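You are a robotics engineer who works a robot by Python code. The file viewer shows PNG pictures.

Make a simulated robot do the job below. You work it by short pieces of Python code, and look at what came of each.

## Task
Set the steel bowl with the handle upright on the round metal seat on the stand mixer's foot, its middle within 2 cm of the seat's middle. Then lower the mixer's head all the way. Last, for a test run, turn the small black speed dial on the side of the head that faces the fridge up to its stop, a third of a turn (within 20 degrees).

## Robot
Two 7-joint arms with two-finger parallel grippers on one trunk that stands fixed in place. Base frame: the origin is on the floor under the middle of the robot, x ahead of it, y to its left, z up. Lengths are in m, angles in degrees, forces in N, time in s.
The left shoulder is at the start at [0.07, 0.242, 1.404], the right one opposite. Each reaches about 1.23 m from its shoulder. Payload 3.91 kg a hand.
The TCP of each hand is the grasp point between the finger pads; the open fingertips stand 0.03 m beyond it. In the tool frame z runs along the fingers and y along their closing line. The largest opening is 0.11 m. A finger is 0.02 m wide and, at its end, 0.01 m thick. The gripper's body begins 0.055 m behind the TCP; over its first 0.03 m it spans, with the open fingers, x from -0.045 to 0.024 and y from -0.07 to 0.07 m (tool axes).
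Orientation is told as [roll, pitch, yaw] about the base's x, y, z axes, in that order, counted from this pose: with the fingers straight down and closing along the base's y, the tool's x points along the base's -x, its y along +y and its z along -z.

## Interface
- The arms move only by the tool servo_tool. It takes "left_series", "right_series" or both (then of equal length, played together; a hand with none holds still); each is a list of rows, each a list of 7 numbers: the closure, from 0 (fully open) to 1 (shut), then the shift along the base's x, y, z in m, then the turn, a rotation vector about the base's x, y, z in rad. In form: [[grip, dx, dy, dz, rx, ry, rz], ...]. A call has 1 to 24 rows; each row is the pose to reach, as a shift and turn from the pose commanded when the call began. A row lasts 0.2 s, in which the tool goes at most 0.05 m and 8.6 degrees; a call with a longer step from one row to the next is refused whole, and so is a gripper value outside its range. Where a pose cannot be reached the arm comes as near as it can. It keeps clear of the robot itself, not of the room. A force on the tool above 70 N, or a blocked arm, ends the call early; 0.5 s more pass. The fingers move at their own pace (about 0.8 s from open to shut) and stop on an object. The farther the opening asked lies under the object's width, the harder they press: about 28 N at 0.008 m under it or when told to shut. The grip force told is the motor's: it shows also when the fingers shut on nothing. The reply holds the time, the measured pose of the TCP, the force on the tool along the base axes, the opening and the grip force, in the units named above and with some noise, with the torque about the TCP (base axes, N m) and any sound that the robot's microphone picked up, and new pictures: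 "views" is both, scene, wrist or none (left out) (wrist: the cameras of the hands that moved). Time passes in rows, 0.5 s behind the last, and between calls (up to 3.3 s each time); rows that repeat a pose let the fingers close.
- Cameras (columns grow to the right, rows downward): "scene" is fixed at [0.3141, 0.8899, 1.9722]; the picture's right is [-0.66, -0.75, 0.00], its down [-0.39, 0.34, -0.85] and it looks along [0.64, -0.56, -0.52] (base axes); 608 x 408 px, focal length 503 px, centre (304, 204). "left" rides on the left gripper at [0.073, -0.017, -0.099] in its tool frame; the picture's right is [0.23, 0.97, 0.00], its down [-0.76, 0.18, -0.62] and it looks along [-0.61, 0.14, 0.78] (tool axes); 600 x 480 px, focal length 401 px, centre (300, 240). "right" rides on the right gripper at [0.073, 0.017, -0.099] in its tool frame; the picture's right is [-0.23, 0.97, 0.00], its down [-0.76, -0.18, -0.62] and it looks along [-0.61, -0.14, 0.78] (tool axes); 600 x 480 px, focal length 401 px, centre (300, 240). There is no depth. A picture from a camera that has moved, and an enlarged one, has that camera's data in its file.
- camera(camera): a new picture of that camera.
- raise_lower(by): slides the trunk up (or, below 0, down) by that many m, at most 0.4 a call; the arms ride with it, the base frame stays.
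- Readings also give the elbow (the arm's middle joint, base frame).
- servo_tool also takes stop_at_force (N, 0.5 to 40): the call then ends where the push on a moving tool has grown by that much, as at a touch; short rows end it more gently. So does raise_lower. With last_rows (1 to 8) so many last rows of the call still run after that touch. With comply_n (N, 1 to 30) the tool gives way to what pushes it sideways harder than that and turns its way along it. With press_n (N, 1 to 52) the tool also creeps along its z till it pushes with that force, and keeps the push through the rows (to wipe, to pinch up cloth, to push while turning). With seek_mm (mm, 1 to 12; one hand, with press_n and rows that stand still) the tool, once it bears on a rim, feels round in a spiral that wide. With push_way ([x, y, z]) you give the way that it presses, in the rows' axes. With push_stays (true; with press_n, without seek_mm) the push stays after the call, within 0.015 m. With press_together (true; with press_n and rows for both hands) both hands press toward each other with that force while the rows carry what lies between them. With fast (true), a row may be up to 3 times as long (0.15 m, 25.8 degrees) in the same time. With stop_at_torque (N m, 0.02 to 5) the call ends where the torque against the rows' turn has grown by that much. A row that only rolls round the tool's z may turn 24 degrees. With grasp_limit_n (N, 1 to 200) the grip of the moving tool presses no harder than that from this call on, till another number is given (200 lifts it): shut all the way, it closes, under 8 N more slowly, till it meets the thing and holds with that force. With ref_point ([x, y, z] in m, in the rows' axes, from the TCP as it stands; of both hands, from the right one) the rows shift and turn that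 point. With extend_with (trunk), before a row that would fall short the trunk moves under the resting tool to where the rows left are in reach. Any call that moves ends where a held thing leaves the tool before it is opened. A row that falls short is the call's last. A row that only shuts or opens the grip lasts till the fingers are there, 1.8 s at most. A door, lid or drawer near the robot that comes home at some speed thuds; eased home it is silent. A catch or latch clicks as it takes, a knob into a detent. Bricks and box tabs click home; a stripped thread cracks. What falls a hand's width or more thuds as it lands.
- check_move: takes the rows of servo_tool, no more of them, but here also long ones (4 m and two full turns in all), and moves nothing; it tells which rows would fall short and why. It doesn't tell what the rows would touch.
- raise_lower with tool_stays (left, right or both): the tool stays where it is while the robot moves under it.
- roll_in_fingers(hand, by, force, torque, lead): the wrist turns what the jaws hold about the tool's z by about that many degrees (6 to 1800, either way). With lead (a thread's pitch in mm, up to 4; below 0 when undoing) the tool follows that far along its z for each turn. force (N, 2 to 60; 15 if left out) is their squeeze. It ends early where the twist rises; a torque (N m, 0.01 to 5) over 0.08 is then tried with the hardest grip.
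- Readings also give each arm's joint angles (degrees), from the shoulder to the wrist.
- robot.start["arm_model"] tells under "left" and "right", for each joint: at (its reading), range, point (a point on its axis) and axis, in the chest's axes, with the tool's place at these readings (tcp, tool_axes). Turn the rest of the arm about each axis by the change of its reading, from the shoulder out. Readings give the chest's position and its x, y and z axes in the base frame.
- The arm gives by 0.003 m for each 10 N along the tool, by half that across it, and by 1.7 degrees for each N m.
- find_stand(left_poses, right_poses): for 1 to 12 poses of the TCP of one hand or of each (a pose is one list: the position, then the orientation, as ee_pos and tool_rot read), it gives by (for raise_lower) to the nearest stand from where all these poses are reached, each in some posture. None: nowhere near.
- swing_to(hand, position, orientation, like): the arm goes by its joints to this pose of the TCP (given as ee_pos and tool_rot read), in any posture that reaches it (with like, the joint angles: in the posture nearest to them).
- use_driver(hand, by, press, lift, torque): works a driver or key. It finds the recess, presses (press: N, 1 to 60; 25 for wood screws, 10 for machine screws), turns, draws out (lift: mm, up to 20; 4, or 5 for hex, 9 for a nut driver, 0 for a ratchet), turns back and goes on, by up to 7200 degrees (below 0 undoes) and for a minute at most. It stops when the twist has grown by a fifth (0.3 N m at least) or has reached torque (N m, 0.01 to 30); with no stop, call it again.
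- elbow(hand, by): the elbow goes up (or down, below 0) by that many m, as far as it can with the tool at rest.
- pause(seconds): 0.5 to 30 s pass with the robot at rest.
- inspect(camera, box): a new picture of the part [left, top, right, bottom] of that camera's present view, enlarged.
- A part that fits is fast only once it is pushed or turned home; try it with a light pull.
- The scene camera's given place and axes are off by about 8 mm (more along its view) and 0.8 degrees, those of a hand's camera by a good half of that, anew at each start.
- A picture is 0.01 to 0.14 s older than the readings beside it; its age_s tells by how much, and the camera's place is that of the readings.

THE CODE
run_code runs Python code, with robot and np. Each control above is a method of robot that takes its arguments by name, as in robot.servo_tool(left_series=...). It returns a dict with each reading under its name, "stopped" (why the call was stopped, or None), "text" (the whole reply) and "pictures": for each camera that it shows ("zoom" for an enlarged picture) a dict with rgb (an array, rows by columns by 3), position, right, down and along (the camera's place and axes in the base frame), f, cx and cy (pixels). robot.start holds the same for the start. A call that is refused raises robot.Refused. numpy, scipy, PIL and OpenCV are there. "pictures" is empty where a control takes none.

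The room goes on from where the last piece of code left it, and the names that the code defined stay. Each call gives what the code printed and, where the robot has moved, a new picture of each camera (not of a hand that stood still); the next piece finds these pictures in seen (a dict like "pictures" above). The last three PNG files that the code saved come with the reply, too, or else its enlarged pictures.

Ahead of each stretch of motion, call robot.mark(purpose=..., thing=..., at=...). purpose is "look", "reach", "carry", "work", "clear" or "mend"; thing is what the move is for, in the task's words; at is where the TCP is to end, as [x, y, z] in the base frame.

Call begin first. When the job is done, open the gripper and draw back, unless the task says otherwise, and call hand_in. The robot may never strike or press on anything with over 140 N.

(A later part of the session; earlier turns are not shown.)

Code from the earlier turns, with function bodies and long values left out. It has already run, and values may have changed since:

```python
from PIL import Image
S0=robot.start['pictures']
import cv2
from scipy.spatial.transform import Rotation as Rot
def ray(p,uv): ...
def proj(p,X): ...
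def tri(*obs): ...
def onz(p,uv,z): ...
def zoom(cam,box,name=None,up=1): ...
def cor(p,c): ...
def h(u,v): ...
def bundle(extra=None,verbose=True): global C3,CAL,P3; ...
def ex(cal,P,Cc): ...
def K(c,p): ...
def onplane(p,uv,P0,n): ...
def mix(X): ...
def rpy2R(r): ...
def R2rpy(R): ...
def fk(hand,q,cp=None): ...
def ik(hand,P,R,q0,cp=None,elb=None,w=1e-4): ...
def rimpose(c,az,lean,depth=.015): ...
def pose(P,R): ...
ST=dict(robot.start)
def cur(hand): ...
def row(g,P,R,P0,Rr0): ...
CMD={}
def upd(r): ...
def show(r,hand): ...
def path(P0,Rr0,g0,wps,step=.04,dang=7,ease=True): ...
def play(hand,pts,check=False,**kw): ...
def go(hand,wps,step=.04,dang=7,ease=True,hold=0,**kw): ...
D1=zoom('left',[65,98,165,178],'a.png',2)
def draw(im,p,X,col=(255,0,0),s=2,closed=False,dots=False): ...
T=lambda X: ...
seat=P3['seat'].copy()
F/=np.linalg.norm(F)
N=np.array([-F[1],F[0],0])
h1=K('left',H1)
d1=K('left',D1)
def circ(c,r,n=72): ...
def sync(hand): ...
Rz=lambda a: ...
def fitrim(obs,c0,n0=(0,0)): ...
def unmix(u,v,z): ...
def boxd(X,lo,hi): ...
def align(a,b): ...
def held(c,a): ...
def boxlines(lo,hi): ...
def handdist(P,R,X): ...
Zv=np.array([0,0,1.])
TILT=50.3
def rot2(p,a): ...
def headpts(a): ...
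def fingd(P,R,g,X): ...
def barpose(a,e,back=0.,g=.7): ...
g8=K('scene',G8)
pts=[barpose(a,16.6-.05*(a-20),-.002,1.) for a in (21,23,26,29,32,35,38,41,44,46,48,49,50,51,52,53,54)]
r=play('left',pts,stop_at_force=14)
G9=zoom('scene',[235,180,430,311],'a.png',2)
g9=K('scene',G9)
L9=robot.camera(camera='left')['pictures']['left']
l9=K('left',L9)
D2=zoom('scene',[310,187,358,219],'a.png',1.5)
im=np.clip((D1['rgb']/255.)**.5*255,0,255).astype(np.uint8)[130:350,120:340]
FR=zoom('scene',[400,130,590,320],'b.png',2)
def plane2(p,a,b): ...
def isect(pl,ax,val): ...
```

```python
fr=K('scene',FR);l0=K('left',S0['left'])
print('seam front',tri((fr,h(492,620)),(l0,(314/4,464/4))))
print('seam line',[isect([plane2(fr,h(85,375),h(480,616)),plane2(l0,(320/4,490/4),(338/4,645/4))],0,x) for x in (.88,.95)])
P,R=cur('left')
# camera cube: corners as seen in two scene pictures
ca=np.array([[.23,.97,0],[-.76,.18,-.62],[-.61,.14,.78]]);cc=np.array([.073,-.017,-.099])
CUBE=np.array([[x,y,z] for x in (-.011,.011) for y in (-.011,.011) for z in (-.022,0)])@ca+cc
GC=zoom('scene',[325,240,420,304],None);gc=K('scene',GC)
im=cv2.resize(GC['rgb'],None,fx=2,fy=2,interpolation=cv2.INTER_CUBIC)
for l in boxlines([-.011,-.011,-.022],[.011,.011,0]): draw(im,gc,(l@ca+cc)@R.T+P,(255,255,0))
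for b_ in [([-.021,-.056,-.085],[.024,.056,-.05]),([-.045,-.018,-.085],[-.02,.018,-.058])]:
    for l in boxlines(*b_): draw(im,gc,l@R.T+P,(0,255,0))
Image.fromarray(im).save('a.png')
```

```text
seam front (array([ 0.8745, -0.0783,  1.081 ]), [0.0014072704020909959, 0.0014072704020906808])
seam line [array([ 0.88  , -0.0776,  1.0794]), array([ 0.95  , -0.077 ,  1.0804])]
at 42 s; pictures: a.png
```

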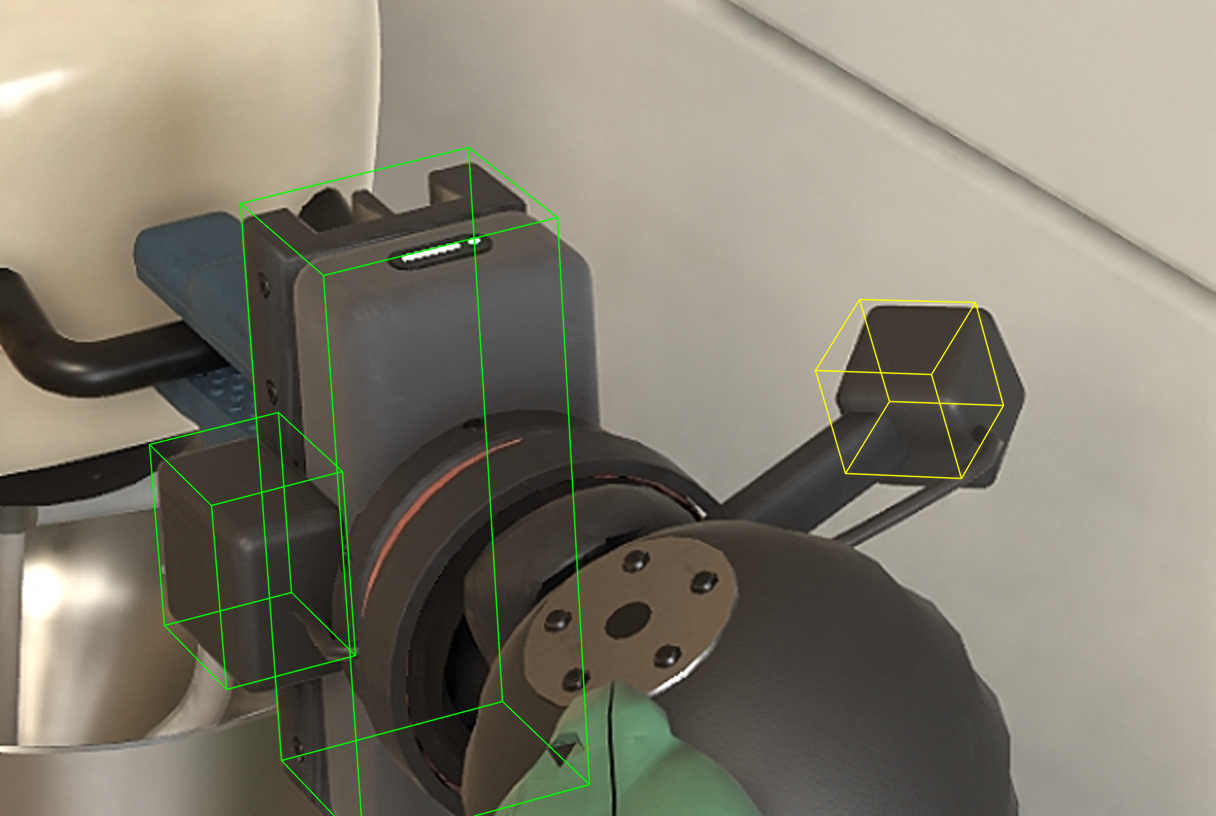

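```python
def boxpts(lo,hi,s=.006):
    ax=[np.linspace(a,b,max(2,int((b-a)/s)+1)) for a,b in zip(lo,hi)]
    g=np.stack(np.meshgrid(*ax,indexing='ij'),-1).reshape(-1,3)
    return g[(np.isclose(g,lo)|np.isclose(g,hi)).any(1)]
def sph(c,r,n=200):
    i=np.arange(n)+.5;ph=np.arccos(1-2*i/n);th=np.pi*(1+5**.5)*i
    return np.array(c)+r*np.stack([np.cos(th)*np.sin(ph),np.sin(th)*np.sin(ph),np.cos(ph)],1)
PARTS=dict(cam=boxpts([-.012,-.012,-.026],[.012,.012,-.002])@ca+cc,body=boxpts([-.021,-.056,-.095],[.024,.056,-.052]),box=boxpts([-.045,-.018,-.092],[-.02,.018,-.06]),
  flange=np.concatenate([circ([0,0,z],.04,24) for z in (-.095,-.11,-.125)]),wrist=sph([0,0,-.19],.048))
def fingers(g):
    w=.055*(1-g);f=np.concatenate([boxpts([-.01,w,.01],[.01,w+.01,.03],.005),boxpts([-.0115,w,-.05],[.0115,w+.016,.01],.005)]);return np.concatenate([f,f*[1,-1,1]])
YF=-.078;HW=.066
def envd(X):
    M=(X-seat)@np.array([F,N,Zv]).T
    q=np.abs(M-[-.09,0,.2425])-(np.array([.152,HW,.0625])-.018)
    hd=np.linalg.norm(np.maximum(q,0),axis=1)+np.minimum(q.max(1),0)-.018
    bw=np.hypot(np.maximum(0,np.hypot(M[:,0],M[:,1])-.102),np.maximum(0,M[:,2]-.153))
    hb=boxd((X-seat)@Rz(-142),[.09,-.008,.06],[.14,.008,.14])
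    bar=boxd(M,[.06,-.04,.24],[.095,.04,.252])
    return dict(fridge=(X[:,1]-YF).min(),head=hd.min(),bowl=min(bw.min(),hb.min()),bar=bar.min())
def clear(P,R,g,n=3,skip=()):
    o=[]
    for k,X in {**PARTS,'fing':fingers(g)}.items():
        for e,d in envd(X@R.T+P).items():
            if k+'-'+e not in skip: o.append((round(float(d)*1000),k+'-'+e))
    return sorted(o)[:n]
DU,DZ=-.155,.245
def dialpose(al,ph,side=1,s=.022,vc=.080,back=0.,g=.55):
    al,ph=np.radians([al,ph]);rad=np.cos(ph)*F+np.sin(ph)*Zv
    d=np.cos(al)*N+np.sin(al)*rad;x=side*(np.sin(al)*N-np.cos(al)*rad)
    return unmix(DU,vc,DZ)+s*d+back*rad,np.array([x,np.cross(-d,x),-d]).T,g
for side,als in ((1,(65,68,72,76,80)),(-1,(52,56,62,70))):
    for ph in (-40,-30,-20,0,20,30,40,50,60,70):
        best=max(als,key=lambda al:clear(*dialpose(al,ph,side),skip=('fing-head',))[0][0])
        P,R,g=dialpose(best,ph,side)
        print(side,ph,best,clear(P,R,g,4),round(np.linalg.norm(P-.19*R[:,2]-[.08,.242,1.25]),3))
```

```text
1 -40 65 [(2, 'fing-head'), (7, 'cam-fridge'), (8, 'box-head'), (10, 'box-bowl')] 0.978
1 -30 65 [(2, 'fing-head'), (8, 'box-head'), (9, 'cam-fridge'), (13, 'flange-bowl')] 0.954
1 -20 65 [(2, 'fing-head'), (8, 'box-head'), (10, 'cam-fridge'), (24, 'flange-bowl')] 0.936
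1 0 65 [(2, 'fing-head'), (8, 'box-head'), (10, 'cam-fridge'), (26, 'body-head')] 0.918
1 20 65 [(2, 'fing-head'), (7, 'cam-fridge'), (8, 'box-head'), (26, 'body-head')] 0.928
1 30 65 [(2, 'fing-head'), (5, 'cam-fridge'), (8, 'box-head'), (26, 'body-head')] 0.943
1 40 68 [(2, 'fing-head'), (3, 'box-head'), (8, 'cam-fridge'), (22, 'body-head')] 0.961
1 50 72 [(2, 'fing-head'), (4, 'box-head'), (11, 'cam-fridge'), (17, 'body-head')] 0.986
1 60 76 [(2, 'fing-head'), (11, 'box-head'), (12, 'body-head'), (14, 'cam-fridge')] 1.017
1 70 80 [(3, 'fing-head'), (8, 'body-head'), (15, 'cam-fridge'), (17, 'box-head')] 1.052
-1 -40 56 [(0, 'cam-bowl'), (1, 'fing-head'), (9, 'wrist-fridge'), (31, 'flange-bowl')] 0.986
-1 -30 52 [(0, 'cam-bowl'), (1, 'fing-head'), (1, 'wrist-fridge'), (29, 'cam-head')] 0.971
-1 -20 52 [(1, 'fing-head'), (4, 'cam-bowl'), (5, 'wrist-fridge'), (18, 'cam-head')] 0.955
-1 0 52 [(1, 'fing-head'), (8, 'wrist-fridge'), (17, 'cam-head'), (39, 'flange-fridge')] 0.94
-1 20 56 [(1, 'fing-head'), (6, 'cam-head'), (19, 'wrist-fridge'), (35, 'body-head')] 0.941
-1 30 56 [(1, 'fing-head'), (11, 'cam-head'), (15, 'wrist-fridge'), (35, 'body-head')] 0.954
-1 40 62 [(1, 'fing-head'), (10, 'cam-head'), (28, 'body-head'), (30, 'wrist-fridge')] 0.966
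-1 50 62 [(1, 'fing-head'), (22, 'wrist-fridge'), (28, 'body-head'), (29, 'cam-head')] 0.991
-1 60 70 [(2, 'fing-head'), (17, 'body-head'), (40, 'wrist-fridge'), (42, 'cam-head')] 1.017
-1 70 70 [(2, 'fing-head'), (19, 'body-head'), (30, 'wrist-fridge'), (52, 'box-fridge')] 1.049
at 42 s; pictures: none, as the robot has not moved
```

```python
def ALP(ph): return float(np.interp(ph,[-10,20,32,45,60],[54,54.5,57,62,68]))
cp=np.array(ST['chest position'])
P9,R9=cur('left');q9=np.array(ST['left_joint angles'])
print('model offset',P9-fk('left',q9,cp)[0])
def armd(q):
    pts=fk('left',q,cp)[2];X=np.linspace(pts[3],pts[5]+(pts[3]-pts[5])*.06,40)
    e=envd(X);e['fridge']=boxd(X,[.745,-.7,0],[1.42,YF,1.46]).min();e['counter']=boxd(X,[.81,0,0],[1.44,2,1.0]).min()
    return sorted((round((v-.058)*1000),k) for k,v in e.items())[:2]
q=np.array([86,25,-85,60,0,-55,0.])
for ph in (-10,-3,10,20,30,40,50,57,62):
    P,R,g=dialpose(ALP(ph),ph,-1,vc=.081);q,e=ik('left',P,R,q,cp)
    print(ph,q.round(),round(e,4),clear(P,R,g,3),armd(q))
Pb=P9-.055*R9[:,2];qb,_=ik('left',Pb,R9,q9,cp)
_,RS,_=dialpose(64,4,-1);PS=np.array([.965,.06,1.21])
qs,e=ik('left',PS,RS,np.array([86,40,-85,95,0,-55,0.]),cp);print(qb.round(),qs.round(),e,R2rpy(RS))
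for t in np.linspace(0,1,11):
    q=qb+(qs-qb)*t;P,R,_=fk('left',q,cp);print(round(t,1),P,clear(P,R,.55,2),armd(q))
```

```text
model offset [ 0.0105 -0.0005 -0.0099]
-10 [ 84.  11. -88.  57. -16. -63.  14.] 0.0 [(2, 'fing-head'), (12, 'cam-head'), (14, 'wrist-fridge')] [(23, 'fridge'), (40, 'bowl')]
-3 [ 85.  12. -88.  58.  -8. -63.   5.] 0.0 [(2, 'fing-head'), (12, 'cam-head'), (15, 'wrist-fridge')] [(24, 'fridge'), (57, 'bowl')]
10 [ 87.  12. -88.  58.   6. -63. -10.] 0.0 [(2, 'fing-head'), (11, 'cam-head'), (15, 'wrist-fridge')] [(24, 'fridge'), (58, 'head')]
20 [ 88.  11. -87.  56.  16. -64. -22.] 0.0 [(2, 'fing-head'), (11, 'cam-head'), (13, 'wrist-fridge')] [(22, 'fridge'), (57, 'head')]
30 [ 90.  10. -85.  53.  26. -66. -34.] 0.0 [(2, 'fing-head'), (11, 'cam-head'), (16, 'wrist-fridge')] [(24, 'fridge'), (57, 'head')]
40 [ 90.   8. -83.  49.  36. -67. -47.] 0.0 [(2, 'fing-head'), (14, 'cam-head'), (22, 'wrist-fridge')] [(29, 'fridge'), (58, 'head')]
50 [ 91.   5. -79.  41.  45. -71. -60.] 0.0 [(3, 'fing-head'), (26, 'body-head'), (28, 'cam-head')] [(33, 'fridge'), (64, 'head')]
57 [ 92.   2. -77.  33.  50. -73. -70.] 0.0 [(3, 'fing-head'), (22, 'body-head'), (31, 'wrist-fridge')] [(34, 'fridge'), (72, 'head')]
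62 [ 94.  -3. -76.  23.  53. -75. -77.] 0.0 [(3, 'fing-head'), (20, 'body-head'), (30, 'wrist-fridge')] [(31, 'fridge'), (82, 'head')]
[  85.   55.  -83.  108. -151.   38.  -27.] [ 86.  31. -88.  98.   0. -74.  -3.] 2.323190502205452e-08 [ 86.4037   1.7523 -83.5125]
0.0 [0.9127 0.2237 1.2132] [(40, 'fing-bar'), (58, 'fing-head')] [(216, 'counter'), (221, 'bar')]
0.1 [0.8968 0.1563 1.2072] [(35, 'fing-bar'), (48, 'fing-head')] [(205, 'bar'), (210, 'counter')]
0.2 [0.8787 0.0994 1.2197] [(76, 'fing-head'), (83, 'fing-bar')] [(190, 'bar'), (204, 'counter')]
0.3 [0.8657 0.0571 1.2456] [(91, 'fing-fridge'), (101, 'body-bar')] [(175, 'bar'), (199, 'counter')]
0.4 [0.8634 0.0311 1.2771] [(65, 'fing-fridge'), (107, 'body-head')] [(162, 'bar'), (190, 'head')]
0.5 [0.8736 0.0203 1.3053] [(53, 'fing-fridge'), (100, 'body-fridge')] [(153, 'bar'), (180, 'head')]
0.6 [0.8947 0.0217 1.3216] [(57, 'fing-fridge'), (91, 'body-fridge')] [(147, 'bar'), (172, 'head')]
0.7 [0.9216 0.0307 1.3203] [(72, 'fing-fridge'), (87, 'body-head')] [(145, 'bar'), (161, 'fridge')]
0.8 [0.9472 0.0425 1.2993] [(73, 'body-head'), (74, 'fing-head')] [(136, 'fridge'), (147, 'bar')]
0.9 [0.9638 0.0532 1.2605] [(54, 'fing-head'), (78, 'body-head')] [(111, 'fridge'), (153, 'bar')]
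1.0 [0.965 0.06  1.21 ] [(50, 'fing-head'), (68, 'wrist-fridge')] [(85, 'fridge'), (164, 'bar')]
at 42 s; pictures: none, as the robot has not moved
```

```python
sync('left')
Pb=P9-.06*R9[:,2]
robot.mark(purpose='clear',thing="mixer's head",at=Pb.tolist())
pts=[(P9,R9,.76)]+path(P9,R9,.76,[(Pb,R9,.5)],step=.025)
r=play('left',pts);print(r['stopped'],r['left_ee_pos'],r['left_grip_width'],r['left_ft_force'])
assert r['stopped'] is None
_,RS,_=dialpose(62,0,-1);PS=np.array([.968,.057,1.20])
qs,e=ik('left',PS,RS,np.array([86,35,-85,95,0,-70,0.]),cp)
robot.mark(purpose='reach',thing='speed dial',at=dialpose(54,-5,-1)[0].tolist())
r=upd(robot.swing_to(hand='left',position=PS.tolist(),orientation=R2rpy(RS).tolist(),like=qs.tolist()));print(r['text']);sync('left')
L10=robot.camera(camera='left')['pictures']['left']
uv=proj(K('left',L10),unmix(DU,.076,DZ))[0];print(uv)
def zat(cam,uv,w,name=None,up=2):
    W,H=(608,408) if cam=='scene' else (600,480);hh=w*H/W
    x=float(np.clip(uv[0]-w/2,0,W-w));y=float(np.clip(uv[1]-hh/2,0,H-hh))
    return zoom(cam,[int(x),int(y),int(x+w),int(y+hh)],name,up)
D4=zat('left',uv,100,'a.png')
```

```text
None [0.909, 0.2248, 1.2154] 0.0552 [-0.2, -0.5, 0.4]
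time: 50.2
left_ee_pos: [0.9674, 0.0566, 1.2002]
left_tool_rot: [90.1, 0.1, -81.6]
left_ft_force: [0.1, -0.2, 0.3]
left_ft_torque: [0.01, -0.01, -0.02]
left_grip_width: 0.0552
left_finger_force: 0.1
left_joint angles: [95.9, 29.4, -102.4, 99.2, 0.7, -77.7, 10.7]
left_elbow: [0.5568, 0.4781, 1.2928]
right_ee_pos: [0.5017, -0.2129, 1.5086]
right_tool_rot: [0.0, 0.1, -0.1]
right_ft_force: [0.5, 0.5, -0.6]
right_ft_torque: [0.02, 0.01, -0.01]
right_grip_width: 0.1101
right_finger_force: 0.1
right_joint angles: [127.3, 50.9, -77.3, 115.9, -47.9, 113.7, -103.0]
right_elbow: [0.3582, -0.6381, 1.4819]
trunk travel left (down, up): [-0.697, 0.243]
chest position: [0.0115, -0.0023, 1.2512]
chest axes: [[1.0, 0.0, -0.0095], [0.0, 1.0, 0.0015], [0.0095, -0.0015, 1.0]]
[280.0968 104.5364]
at 50 s; pictures: scene, left, a.png
```

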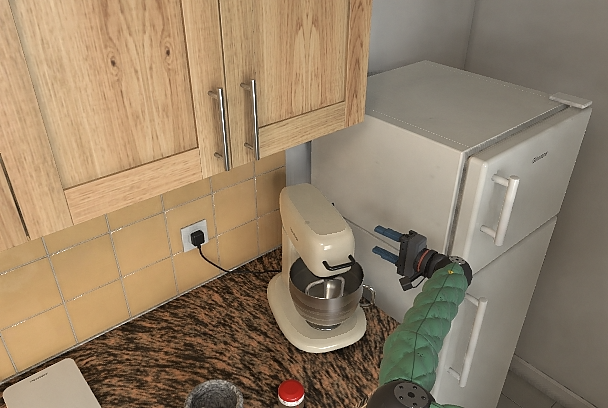

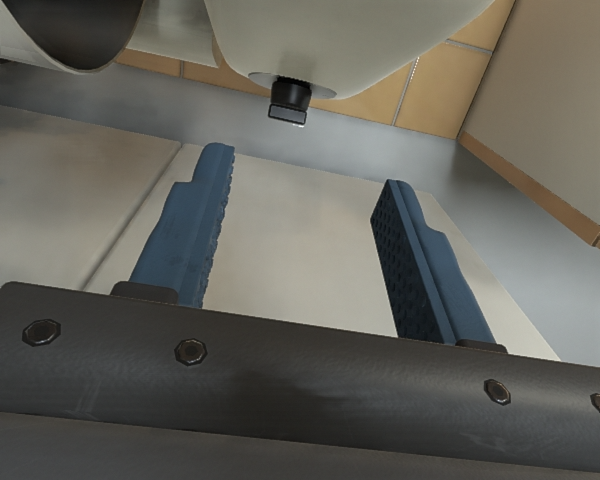

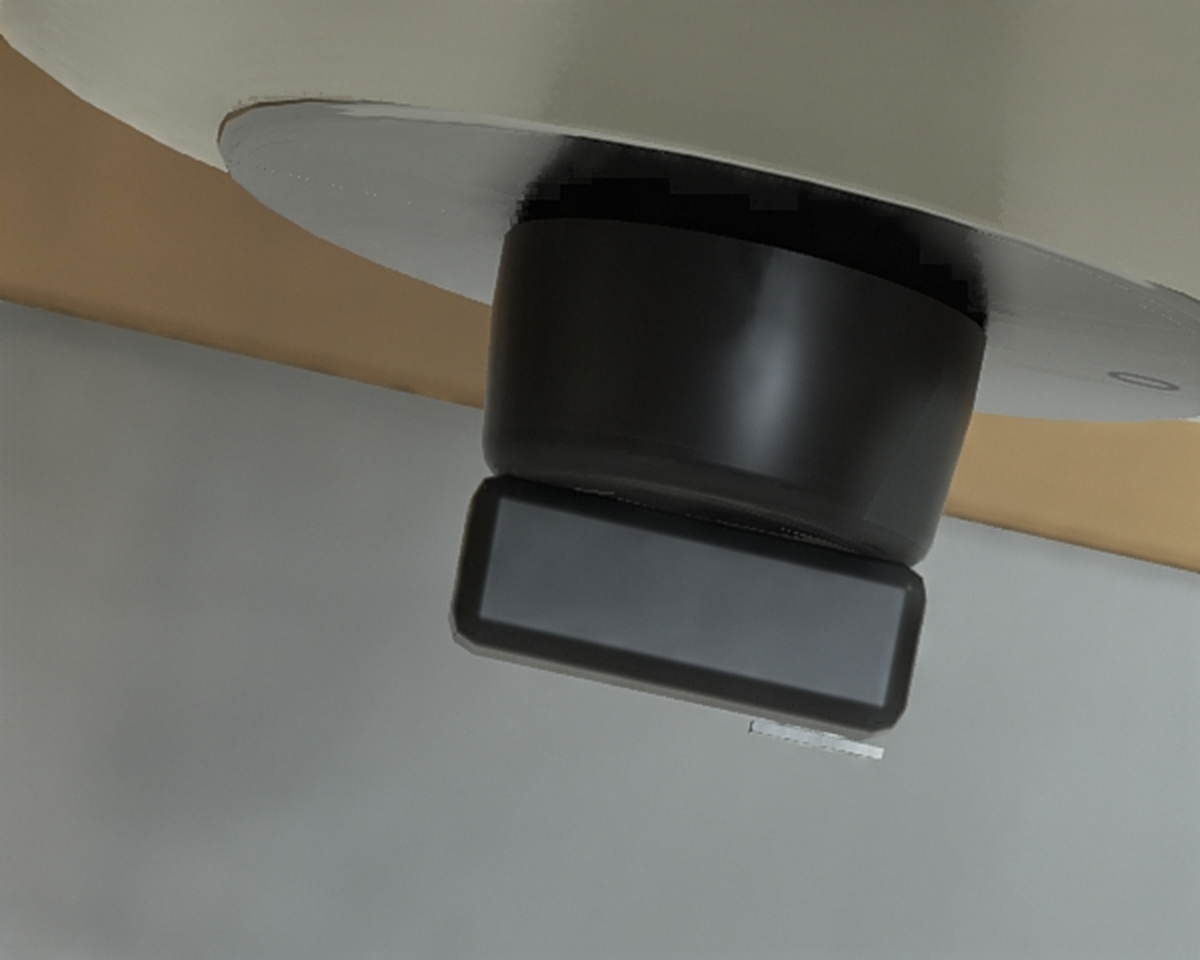

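```python
d4=K('left',D4)
def headcam(p,a=-50):
    q=dict(p);m=mix(p['position']);w=rot2(m[[0,2]],a);q['position']=unmix(w[0],m[1],w[1])
    Rh=Rot.from_rotvec(np.cross(F,Zv)*np.radians(a)).as_matrix()
    for k in ('right','down','along'): q[k]=Rh@p[k]
    return q
d1h=headcam(d1)
print('cam',mix(d4['position']))
for nm,a,b_ in [('base',(748,283),(541,522)),('top',(706,512),(422,487)),('ribtop',(678,697),(338,463)),('pointer end',(883,753),(309,550))]:
    X,e=tri((d4,h(*a)),(d1h,h(*b_)));print(nm,mix(X),e)
X,e=tri((d4,h(883,753)),(K('scene',D2),(461/1.5,312/1.5)));print('pointer via scene',mix(X),e)
ims=[zoom('left',[242,55,342,135])for i in range(6)];D5=ims[-1]
m=np.mean([i['rgb'].astype(float) for i in ims],0)
Image.fromarray(np.clip((m/255.)**.45*255,0,255).astype(np.uint8)).resize((1200,960),Image.LANCZOS).save('a.png')
G10=zoom('scene',[255,175,480,326],'b.png',2)
```

```text
cam [0.1766 0.1214 0.2333]
base [-0.1663  0.0616  0.2519] [0.0023030371877330613, 0.002303037187732902]
top [-0.1664  0.0768  0.2521] [0.0023685789609304256, 0.002368578960930311]
ribtop [-0.168   0.0883  0.2529] [0.0015568610185082632, 0.0015568610185082465]
pointer end [-0.167   0.0892  0.2675] [0.001739986679638605, 0.0017399866796385644]
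pointer via scene [-0.1531  0.0885  0.2662] [0.0005377943092376968, 0.0005377943092378172]
at 50 s; pictures: a.png, b.png
```

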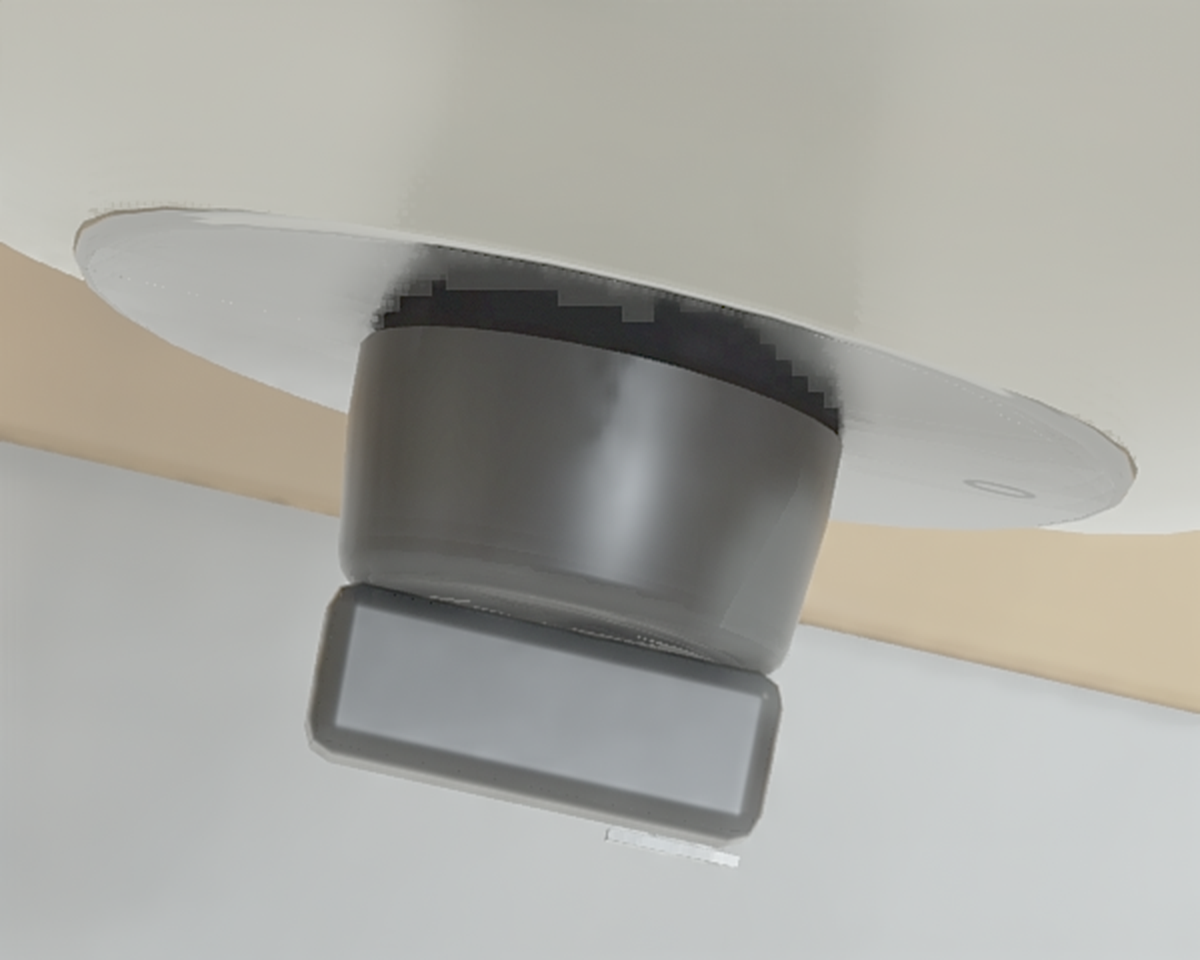

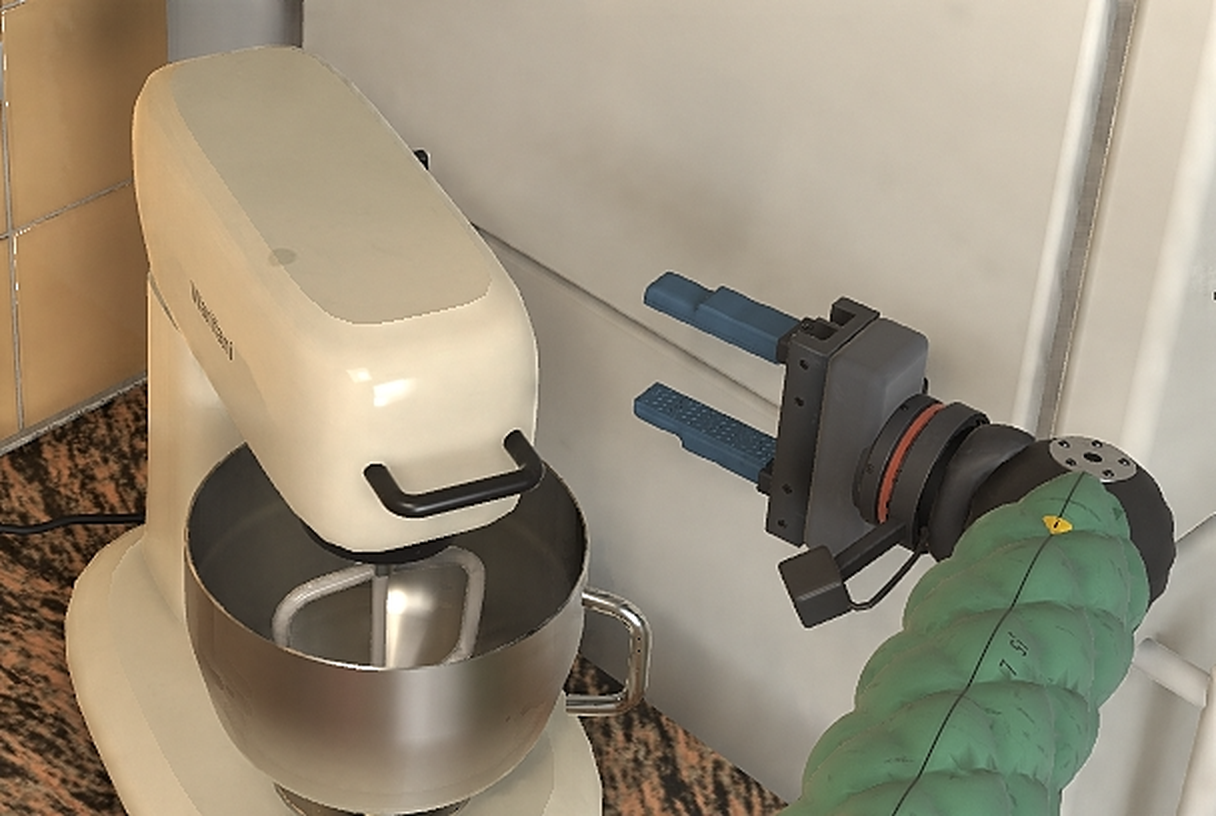

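```python
DU,DZ=-.160,.251
PH0=-7
P,R,_=dialpose(55,PH0,-1,vc=.081)
PW=P+.055*F+.010*N
wps=[(P+.12*F+.023*N+[0,0,.002],dialpose(57,-4,-1)[1],.5),(PW,R,.5)]
pts=path(*CMD['left'],wps,step=.022)
for p in pts: print(p[0],clear(*p,3))
assert min(clear(*p)[0][0] for p in pts)>=12
chk=play('left',pts+[dialpose(ALP(ph),ph,-1,vc=.081) for ph in (PH0,10,20,30,40,50,56)],check=True);print(chk)
assert chk[0].startswith('every')
r=play('left',pts);print(r['text'],PW)
L11=robot.camera(camera='left')['pictures']['left']
D6=zat('left',proj(K('left',L11),unmix(DU,.076,DZ))[0],170,'a.png')
G11=zoom('scene',[300,185,450,286],'b.png',2)
```

```text
[0.9751 0.0566 1.2   ] [(49, 'fing-head'), (57, 'wrist-fridge'), (63, 'fing-bowl')]
[0.9906 0.0565 1.1995] [(44, 'fing-head'), (54, 'wrist-fridge'), (59, 'body-bowl')]
[1.0099 0.0561 1.199 ] [(37, 'fing-head'), (49, 'wrist-fridge'), (55, 'body-bowl')]
[1.0291 0.0557 1.1984] [(31, 'fing-head'), (44, 'wrist-fridge'), (52, 'body-bowl')]
[1.0483 0.055  1.1978] [(25, 'fing-head'), (40, 'wrist-fridge'), (45, 'body-bowl')]
[1.0675 0.0532 1.1972] [(20, 'fing-head'), (36, 'wrist-fridge'), (37, 'cam-head')]
[1.0865 0.0502 1.1967] [(16, 'fing-head'), (25, 'cam-head'), (32, 'wrist-fridge')]
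[1.1018 0.0473 1.1962] [(13, 'fing-head'), (21, 'cam-head'), (27, 'wrist-fridge')]
[1.1094 0.0458 1.196 ] [(12, 'fing-head'), (20, 'cam-head'), (25, 'wrist-fridge')]
('every row is in reach', 16)
time: 52.5
left_ee_pos: [1.1103, 0.0486, 1.195]
left_tool_rot: [95.6, -4.0, -74.6]
left_ft_force: [-0.2, 0.6, 0.0]
left_ft_torque: [0.0, 0.0, -0.02]
left_grip_width: 0.0552
left_finger_force: 0.1
left_joint angles: [92.4, 18.0, -101.4, 72.5, -4.5, -71.2, 16.5]
left_elbow: [0.5938, 0.3737, 1.2695]
right_ee_pos: [0.5017, -0.2126, 1.5086]
right_tool_rot: [0.0, 0.1, -0.1]
right_ft_force: [-0.2, -0.1, -0.2]
right_ft_torque: [0.01, -0.02, 0.02]
right_grip_width: 0.1101
right_finger_force: 0.0
right_joint angles: [127.4, 50.8, -77.3, 115.9, -47.7, 113.7, -102.8]
right_elbow: [0.3592, -0.6363, 1.483]
left joints allow a turn about the tool's z of: [220.0, -210.0]
trunk travel left (down, up): [-0.697, 0.243]
chest position: [0.0132, -0.0018, 1.251]
chest axes: [[0.9999, 0.0001, -0.0103], [-0.0001, 1.0, 0.0021], [0.0103, -0.0021, 0.9999]] [1.1094 0.0458 1.196 ]
at 52 s; pictures: scene, left, a.png, b.png
```

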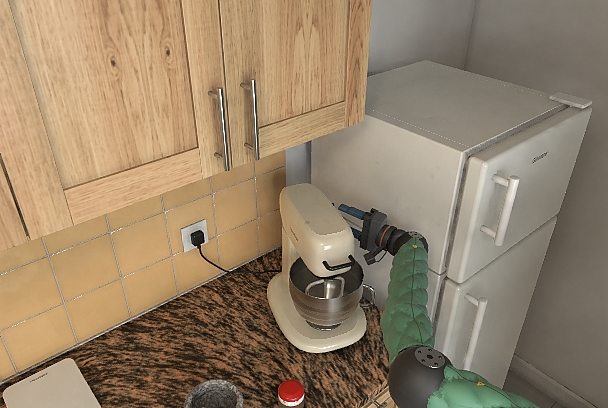

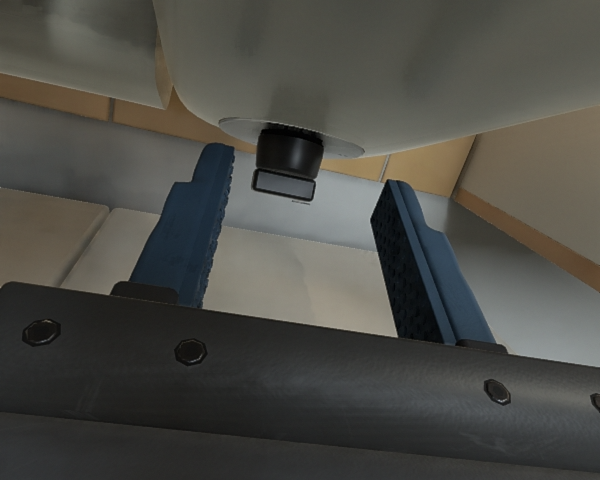

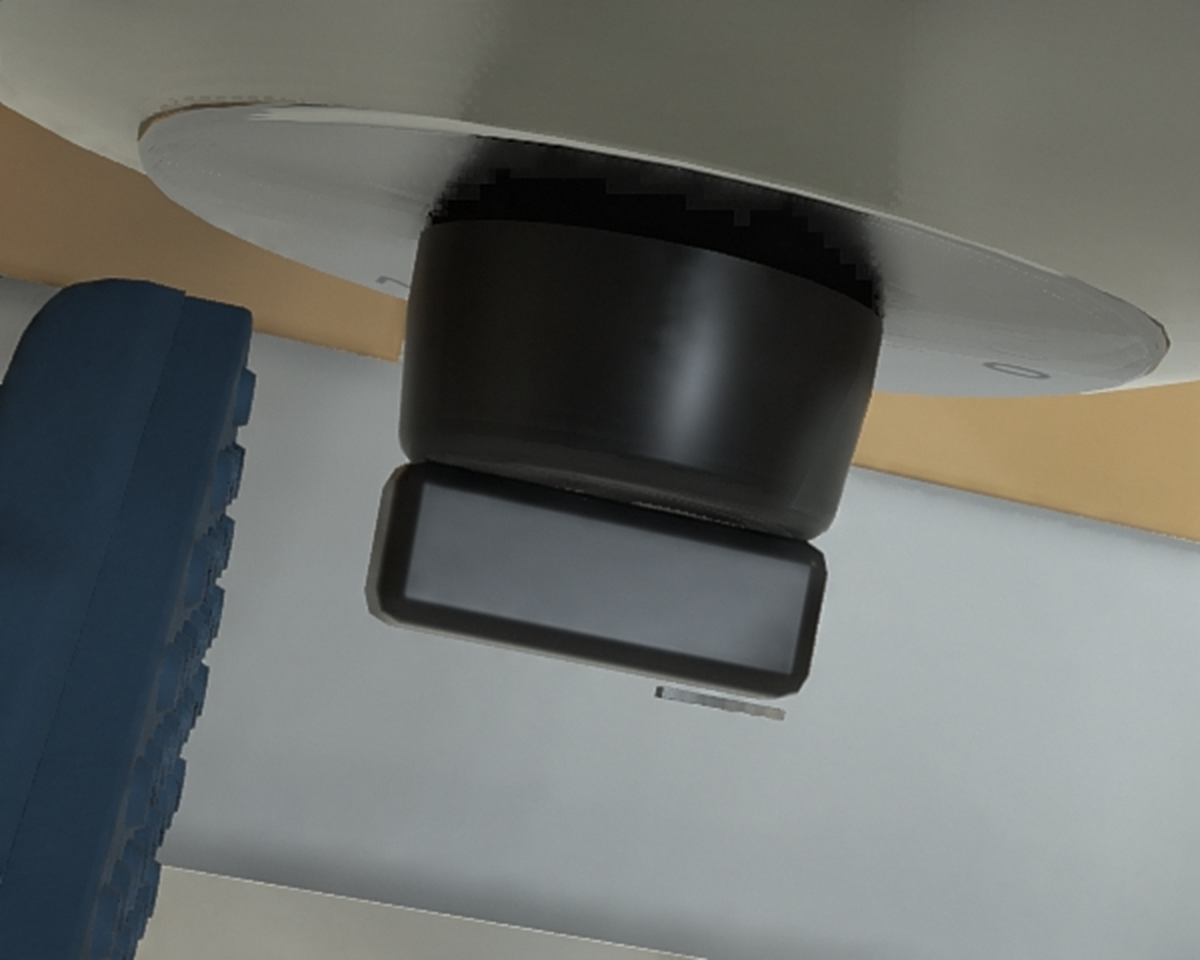

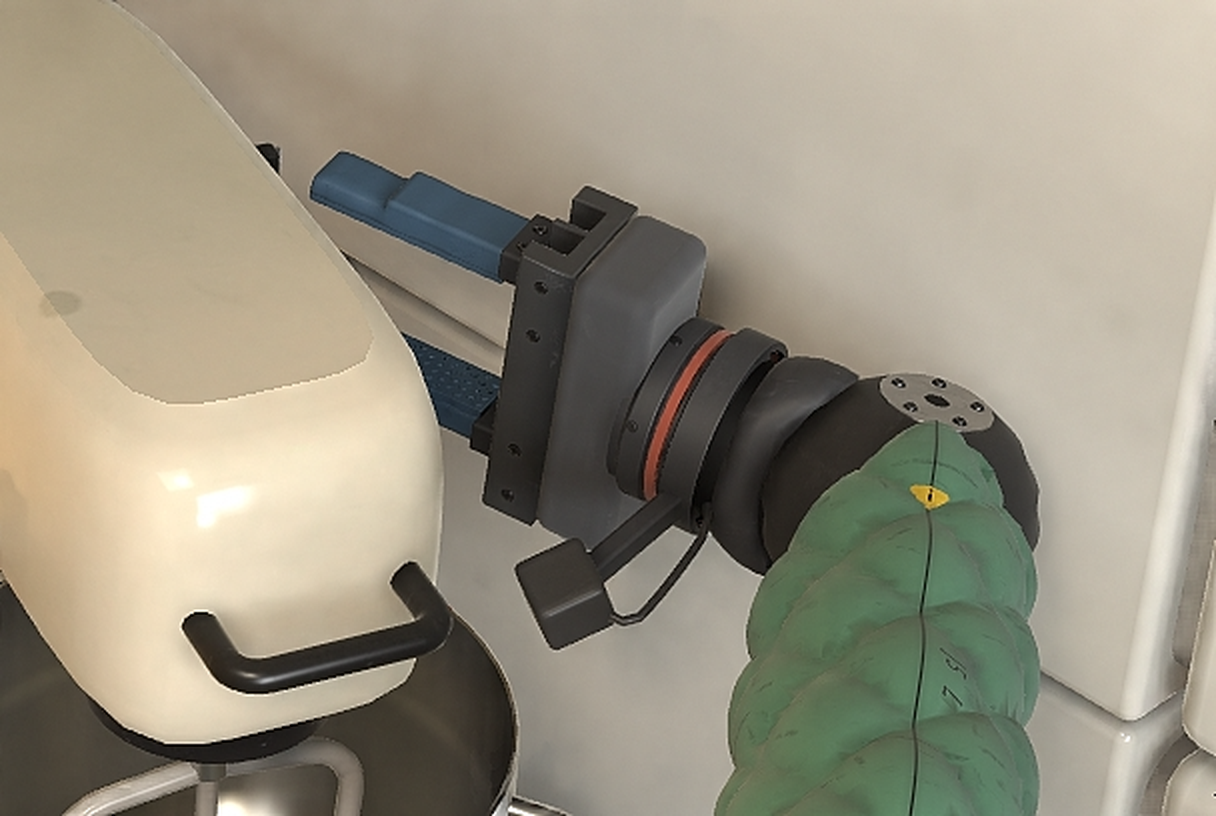

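```python
d6=K('left',D6)
c4_=[(503,497),(905,590),(883,707),(480,617),(883,753),(1143,381)];c6_=[(421,484),(814,568),(791,673),(405,596),(785,715),(1016,370)]
for a,b_ in zip(c4_,c6_):
    X,e=tri((d4,h(*a)),(d6,h(*b_)));print(mix(X),np.round(e,4))
for u in (-.14,-.145,-.15,-.155,-.16,-.165):
    a=np.array([mix(onplane(d4,h(*p),seat+u*F,F)) for p in c4_[:4]]);b_=np.array([mix(onplane(d6,h(*p),seat+u*F,F)) for p in c6_[:4]])
    print(u,round((a[1,2]-a[0,2]+a[2,2]-a[3,2])/2,5),round((b_[1,2]-b_[0,2]+b_[2,2]-b_[3,2])/2,5),a.mean(0),b_.mean(0))
for u in (-.153,-.158,-.163):
    print(u,[mix(onplane(d6,h(*p),seat+u*F,F))[1:] for p in [(421,236),(882,322),(404,455),(830,535),(140,135),(1168,350)]])
print('cam',mix(d6['position']),'tcp',mix(cur('left')[0]))
P,R=cur('left');im=cv2.resize(L11['rgb'],None,fx=2,fy=2,interpolation=cv2.INTER_CUBIC);w=ST['left_grip_width']/2
for s in (-1,1): draw(im,K('left',L11),np.array([[.01,s*w,0],[.01,s*w,.03],[-.01,s*w,.03],[-.01,s*w,0]])@R.T+P,(0,255,0))
Image.fromarray(im).save('a.png')
im=cv2.resize(G11['rgb'],None,fx=2,fy=2,interpolation=cv2.INTER_CUBIC)
for l in boxlines([-.01,w,0],[.01,w+.01,.03]): draw(im,K('scene',G11),l@R.T+P,(0,255,0))
c=P-.19*R[:,2];t=np.linspace(0,2*np.pi,60)[:,None];g11=K('scene',G11)
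draw(im,g11,c+.048*(np.cos(t)*g11['right']+np.sin(t)*g11['down']))
for l in boxlines([-.012,-.012,-.026],[.012,.012,-.002]): draw(im,g11,(l@ca+cc)@R.T+P,(255,255,0))
Image.fromarray(im).save('b.png')
```

```text
[-0.1615  0.0778  0.2387] [0.0006 0.0006]
[-0.1545  0.0786  0.2659] [0.0005 0.0005]
[-0.1559  0.0861  0.2661] [0.0004 0.0004]
[-0.1579  0.086   0.2386] [0.0006 0.0006]
[-0.1579  0.0889  0.2668] [0.0005 0.0005]
[-0.1597  0.0612  0.2796] [0.0003 0.0003]
-0.14 0.02607 0.02583 [-0.14    0.0837  0.2516] [-0.14    0.084   0.2487]
-0.145 0.02648 0.02656 [-0.145   0.0831  0.2518] [-0.145   0.0836  0.2497]
-0.15 0.02689 0.02729 [-0.15    0.0825  0.2521] [-0.15    0.0832  0.2508]
-0.155 0.0273 0.02801 [-0.155   0.0819  0.2524] [-0.155   0.0828  0.2518]
-0.16 0.02772 0.02874 [-0.16    0.0813  0.2527] [-0.16    0.0825  0.2529]
-0.165 0.02813 0.02947 [-0.165   0.0807  0.253 ] [-0.165   0.0821  0.2539]
-0.153 [array([0.0632, 0.2345]), array([0.0616, 0.2669]), array([0.0776, 0.2359]), array([0.0768, 0.2661]), array([0.0611, 0.2155]), array([0.0588, 0.2882])]
-0.158 [array([0.0623, 0.2351]), array([0.0607, 0.2684]), array([0.0771, 0.2366]), array([0.0762, 0.2675]), array([0.0601, 0.2156]), array([0.0578, 0.2902])]
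-0.163 [array([0.0614, 0.2357]), array([0.0597, 0.2698]), array([0.0765, 0.2372]), array([0.0757, 0.2689]), array([0.0592, 0.2157]), array([0.0568, 0.2922])]
cam [0.0378 0.0978 0.2117] tcp [-0.0871  0.1007  0.2478]
at 52 s; pictures: a.png, b.png
```

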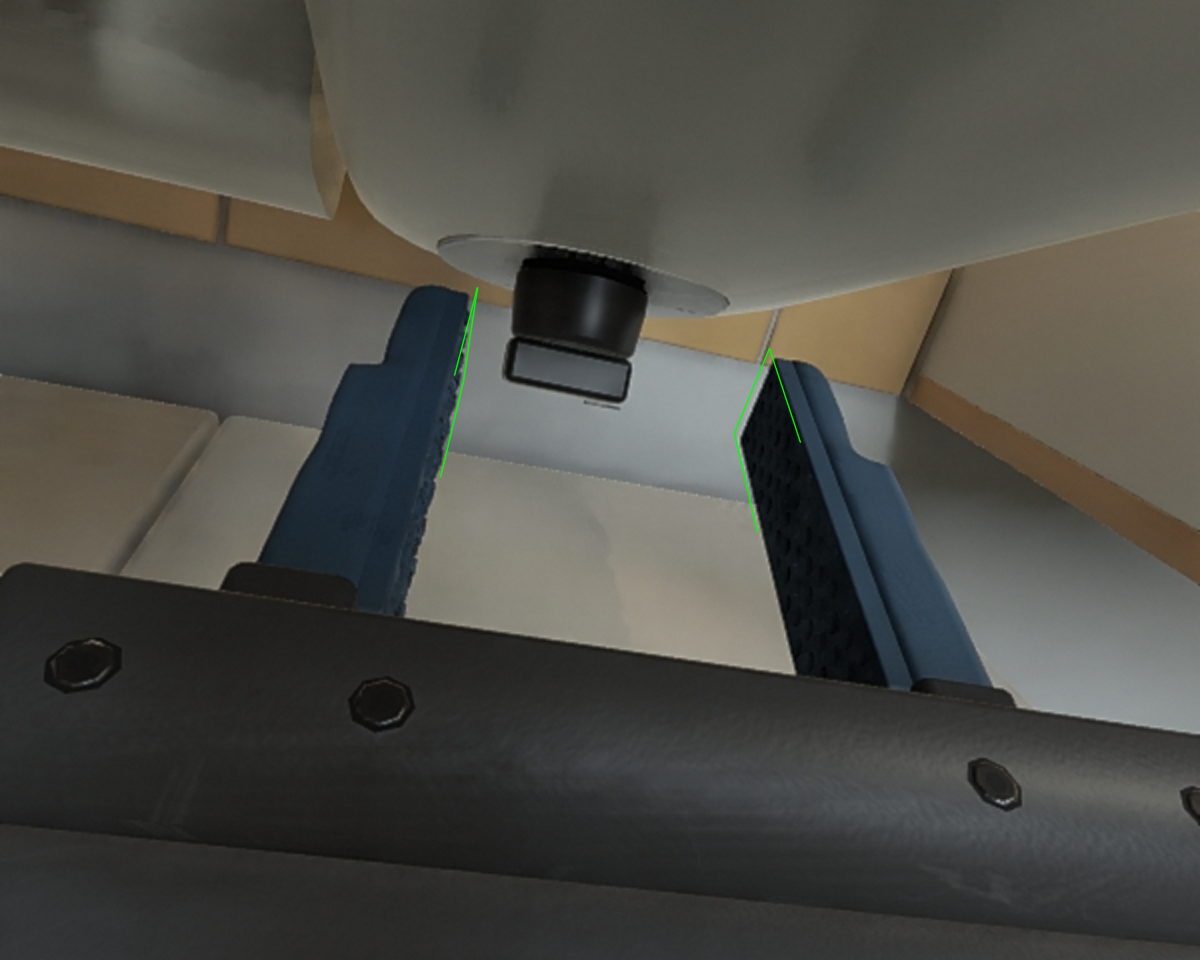

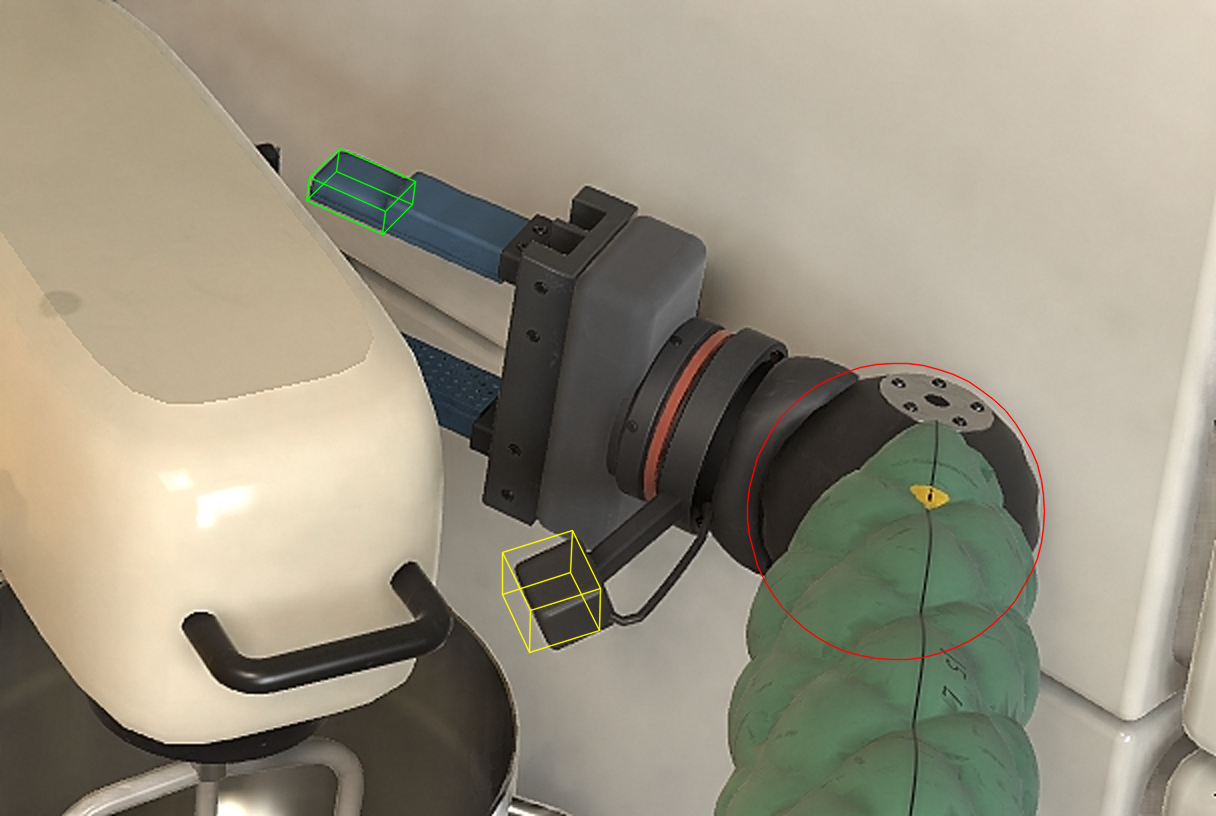

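```python
DU,DZ=-.154,.251;HW=.0645
def DP(ph,g,back=0.,dv=0.): return dialpose(ALP(ph),ph,-1,s=.02,vc=.0795+dv,back=back,g=g)
sync('left');CMD['left']=(CMD['left'][0]*.7+.3*PW,CMD['left'][1],.5)
pts=path(*CMD['left'],[DP(PH0,.58)],step=.012)
for p in pts: print(clear(*p,3))
r=play('left',pts,stop_at_force=5);print(r['text'],pts[-1][0],mix(r['left_ee_pos']),mix(pts[-1][0]))
L12=robot.camera(camera='left')['pictures']['left']
D7=zat('left',proj(K('left',L12),unmix(DU,.076,DZ))[0],240,'a.png')
G12=zoom('scene',[300,185,450,286],'b.png',2)
```

```text
[(11, 'fing-head'), (19, 'cam-head'), (26, 'wrist-fridge')]
[(9, 'fing-head'), (17, 'cam-head'), (24, 'wrist-fridge')]
[(6, 'fing-head'), (15, 'cam-head'), (22, 'wrist-fridge')]
[(4, 'fing-head'), (13, 'cam-head'), (19, 'wrist-fridge')]
[(2, 'fing-head'), (12, 'cam-head'), (18, 'wrist-fridge')]
[(1, 'fing-head'), (11, 'cam-head'), (17, 'wrist-fridge')]
time: 54.9
left_ee_pos: [1.1639, 0.0403, 1.1952]
left_tool_rot: [95.8, -4.1, -73.4]
left_ft_force: [0.1, 0.1, 0.1]
left_ft_torque: [0.02, 0.01, 0.03]
left_grip_width: 0.0463
left_finger_force: 0.0
left_joint angles: [91.3, 12.5, -100.9, 60.0, -4.6, -65.3, 16.9]
left_elbow: [0.6065, 0.3227, 1.2555]
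right_ee_pos: [0.5019, -0.2129, 1.5085]
right_tool_rot: [0.0, 0.1, -0.1]
right_ft_force: [0.5, -0.6, 0.0]
right_ft_torque: [0.02, -0.02, -0.02]
right_grip_width: 0.1101
right_finger_force: 0.1
right_joint angles: [127.3, 50.8, -77.3, 116.0, -47.8, 113.6, -102.8]
right_elbow: [0.3596, -0.6361, 1.4829]
left joints allow a turn about the tool's z of: [210.0, -200.0]
trunk travel left (down, up): [-0.697, 0.243]
chest position: [0.0128, -0.0031, 1.2522]
chest axes: [[0.9999, 0.0001, -0.0105], [-0.0001, 1.0, 0.0024], [0.0105, -0.0024, 0.9999]] [1.1614 0.0406 1.1962] [-0.1404  0.0907  0.248 ] [-0.1379  0.0912  0.249 ]
at 55 s; pictures: scene, left, a.png, b.png
```

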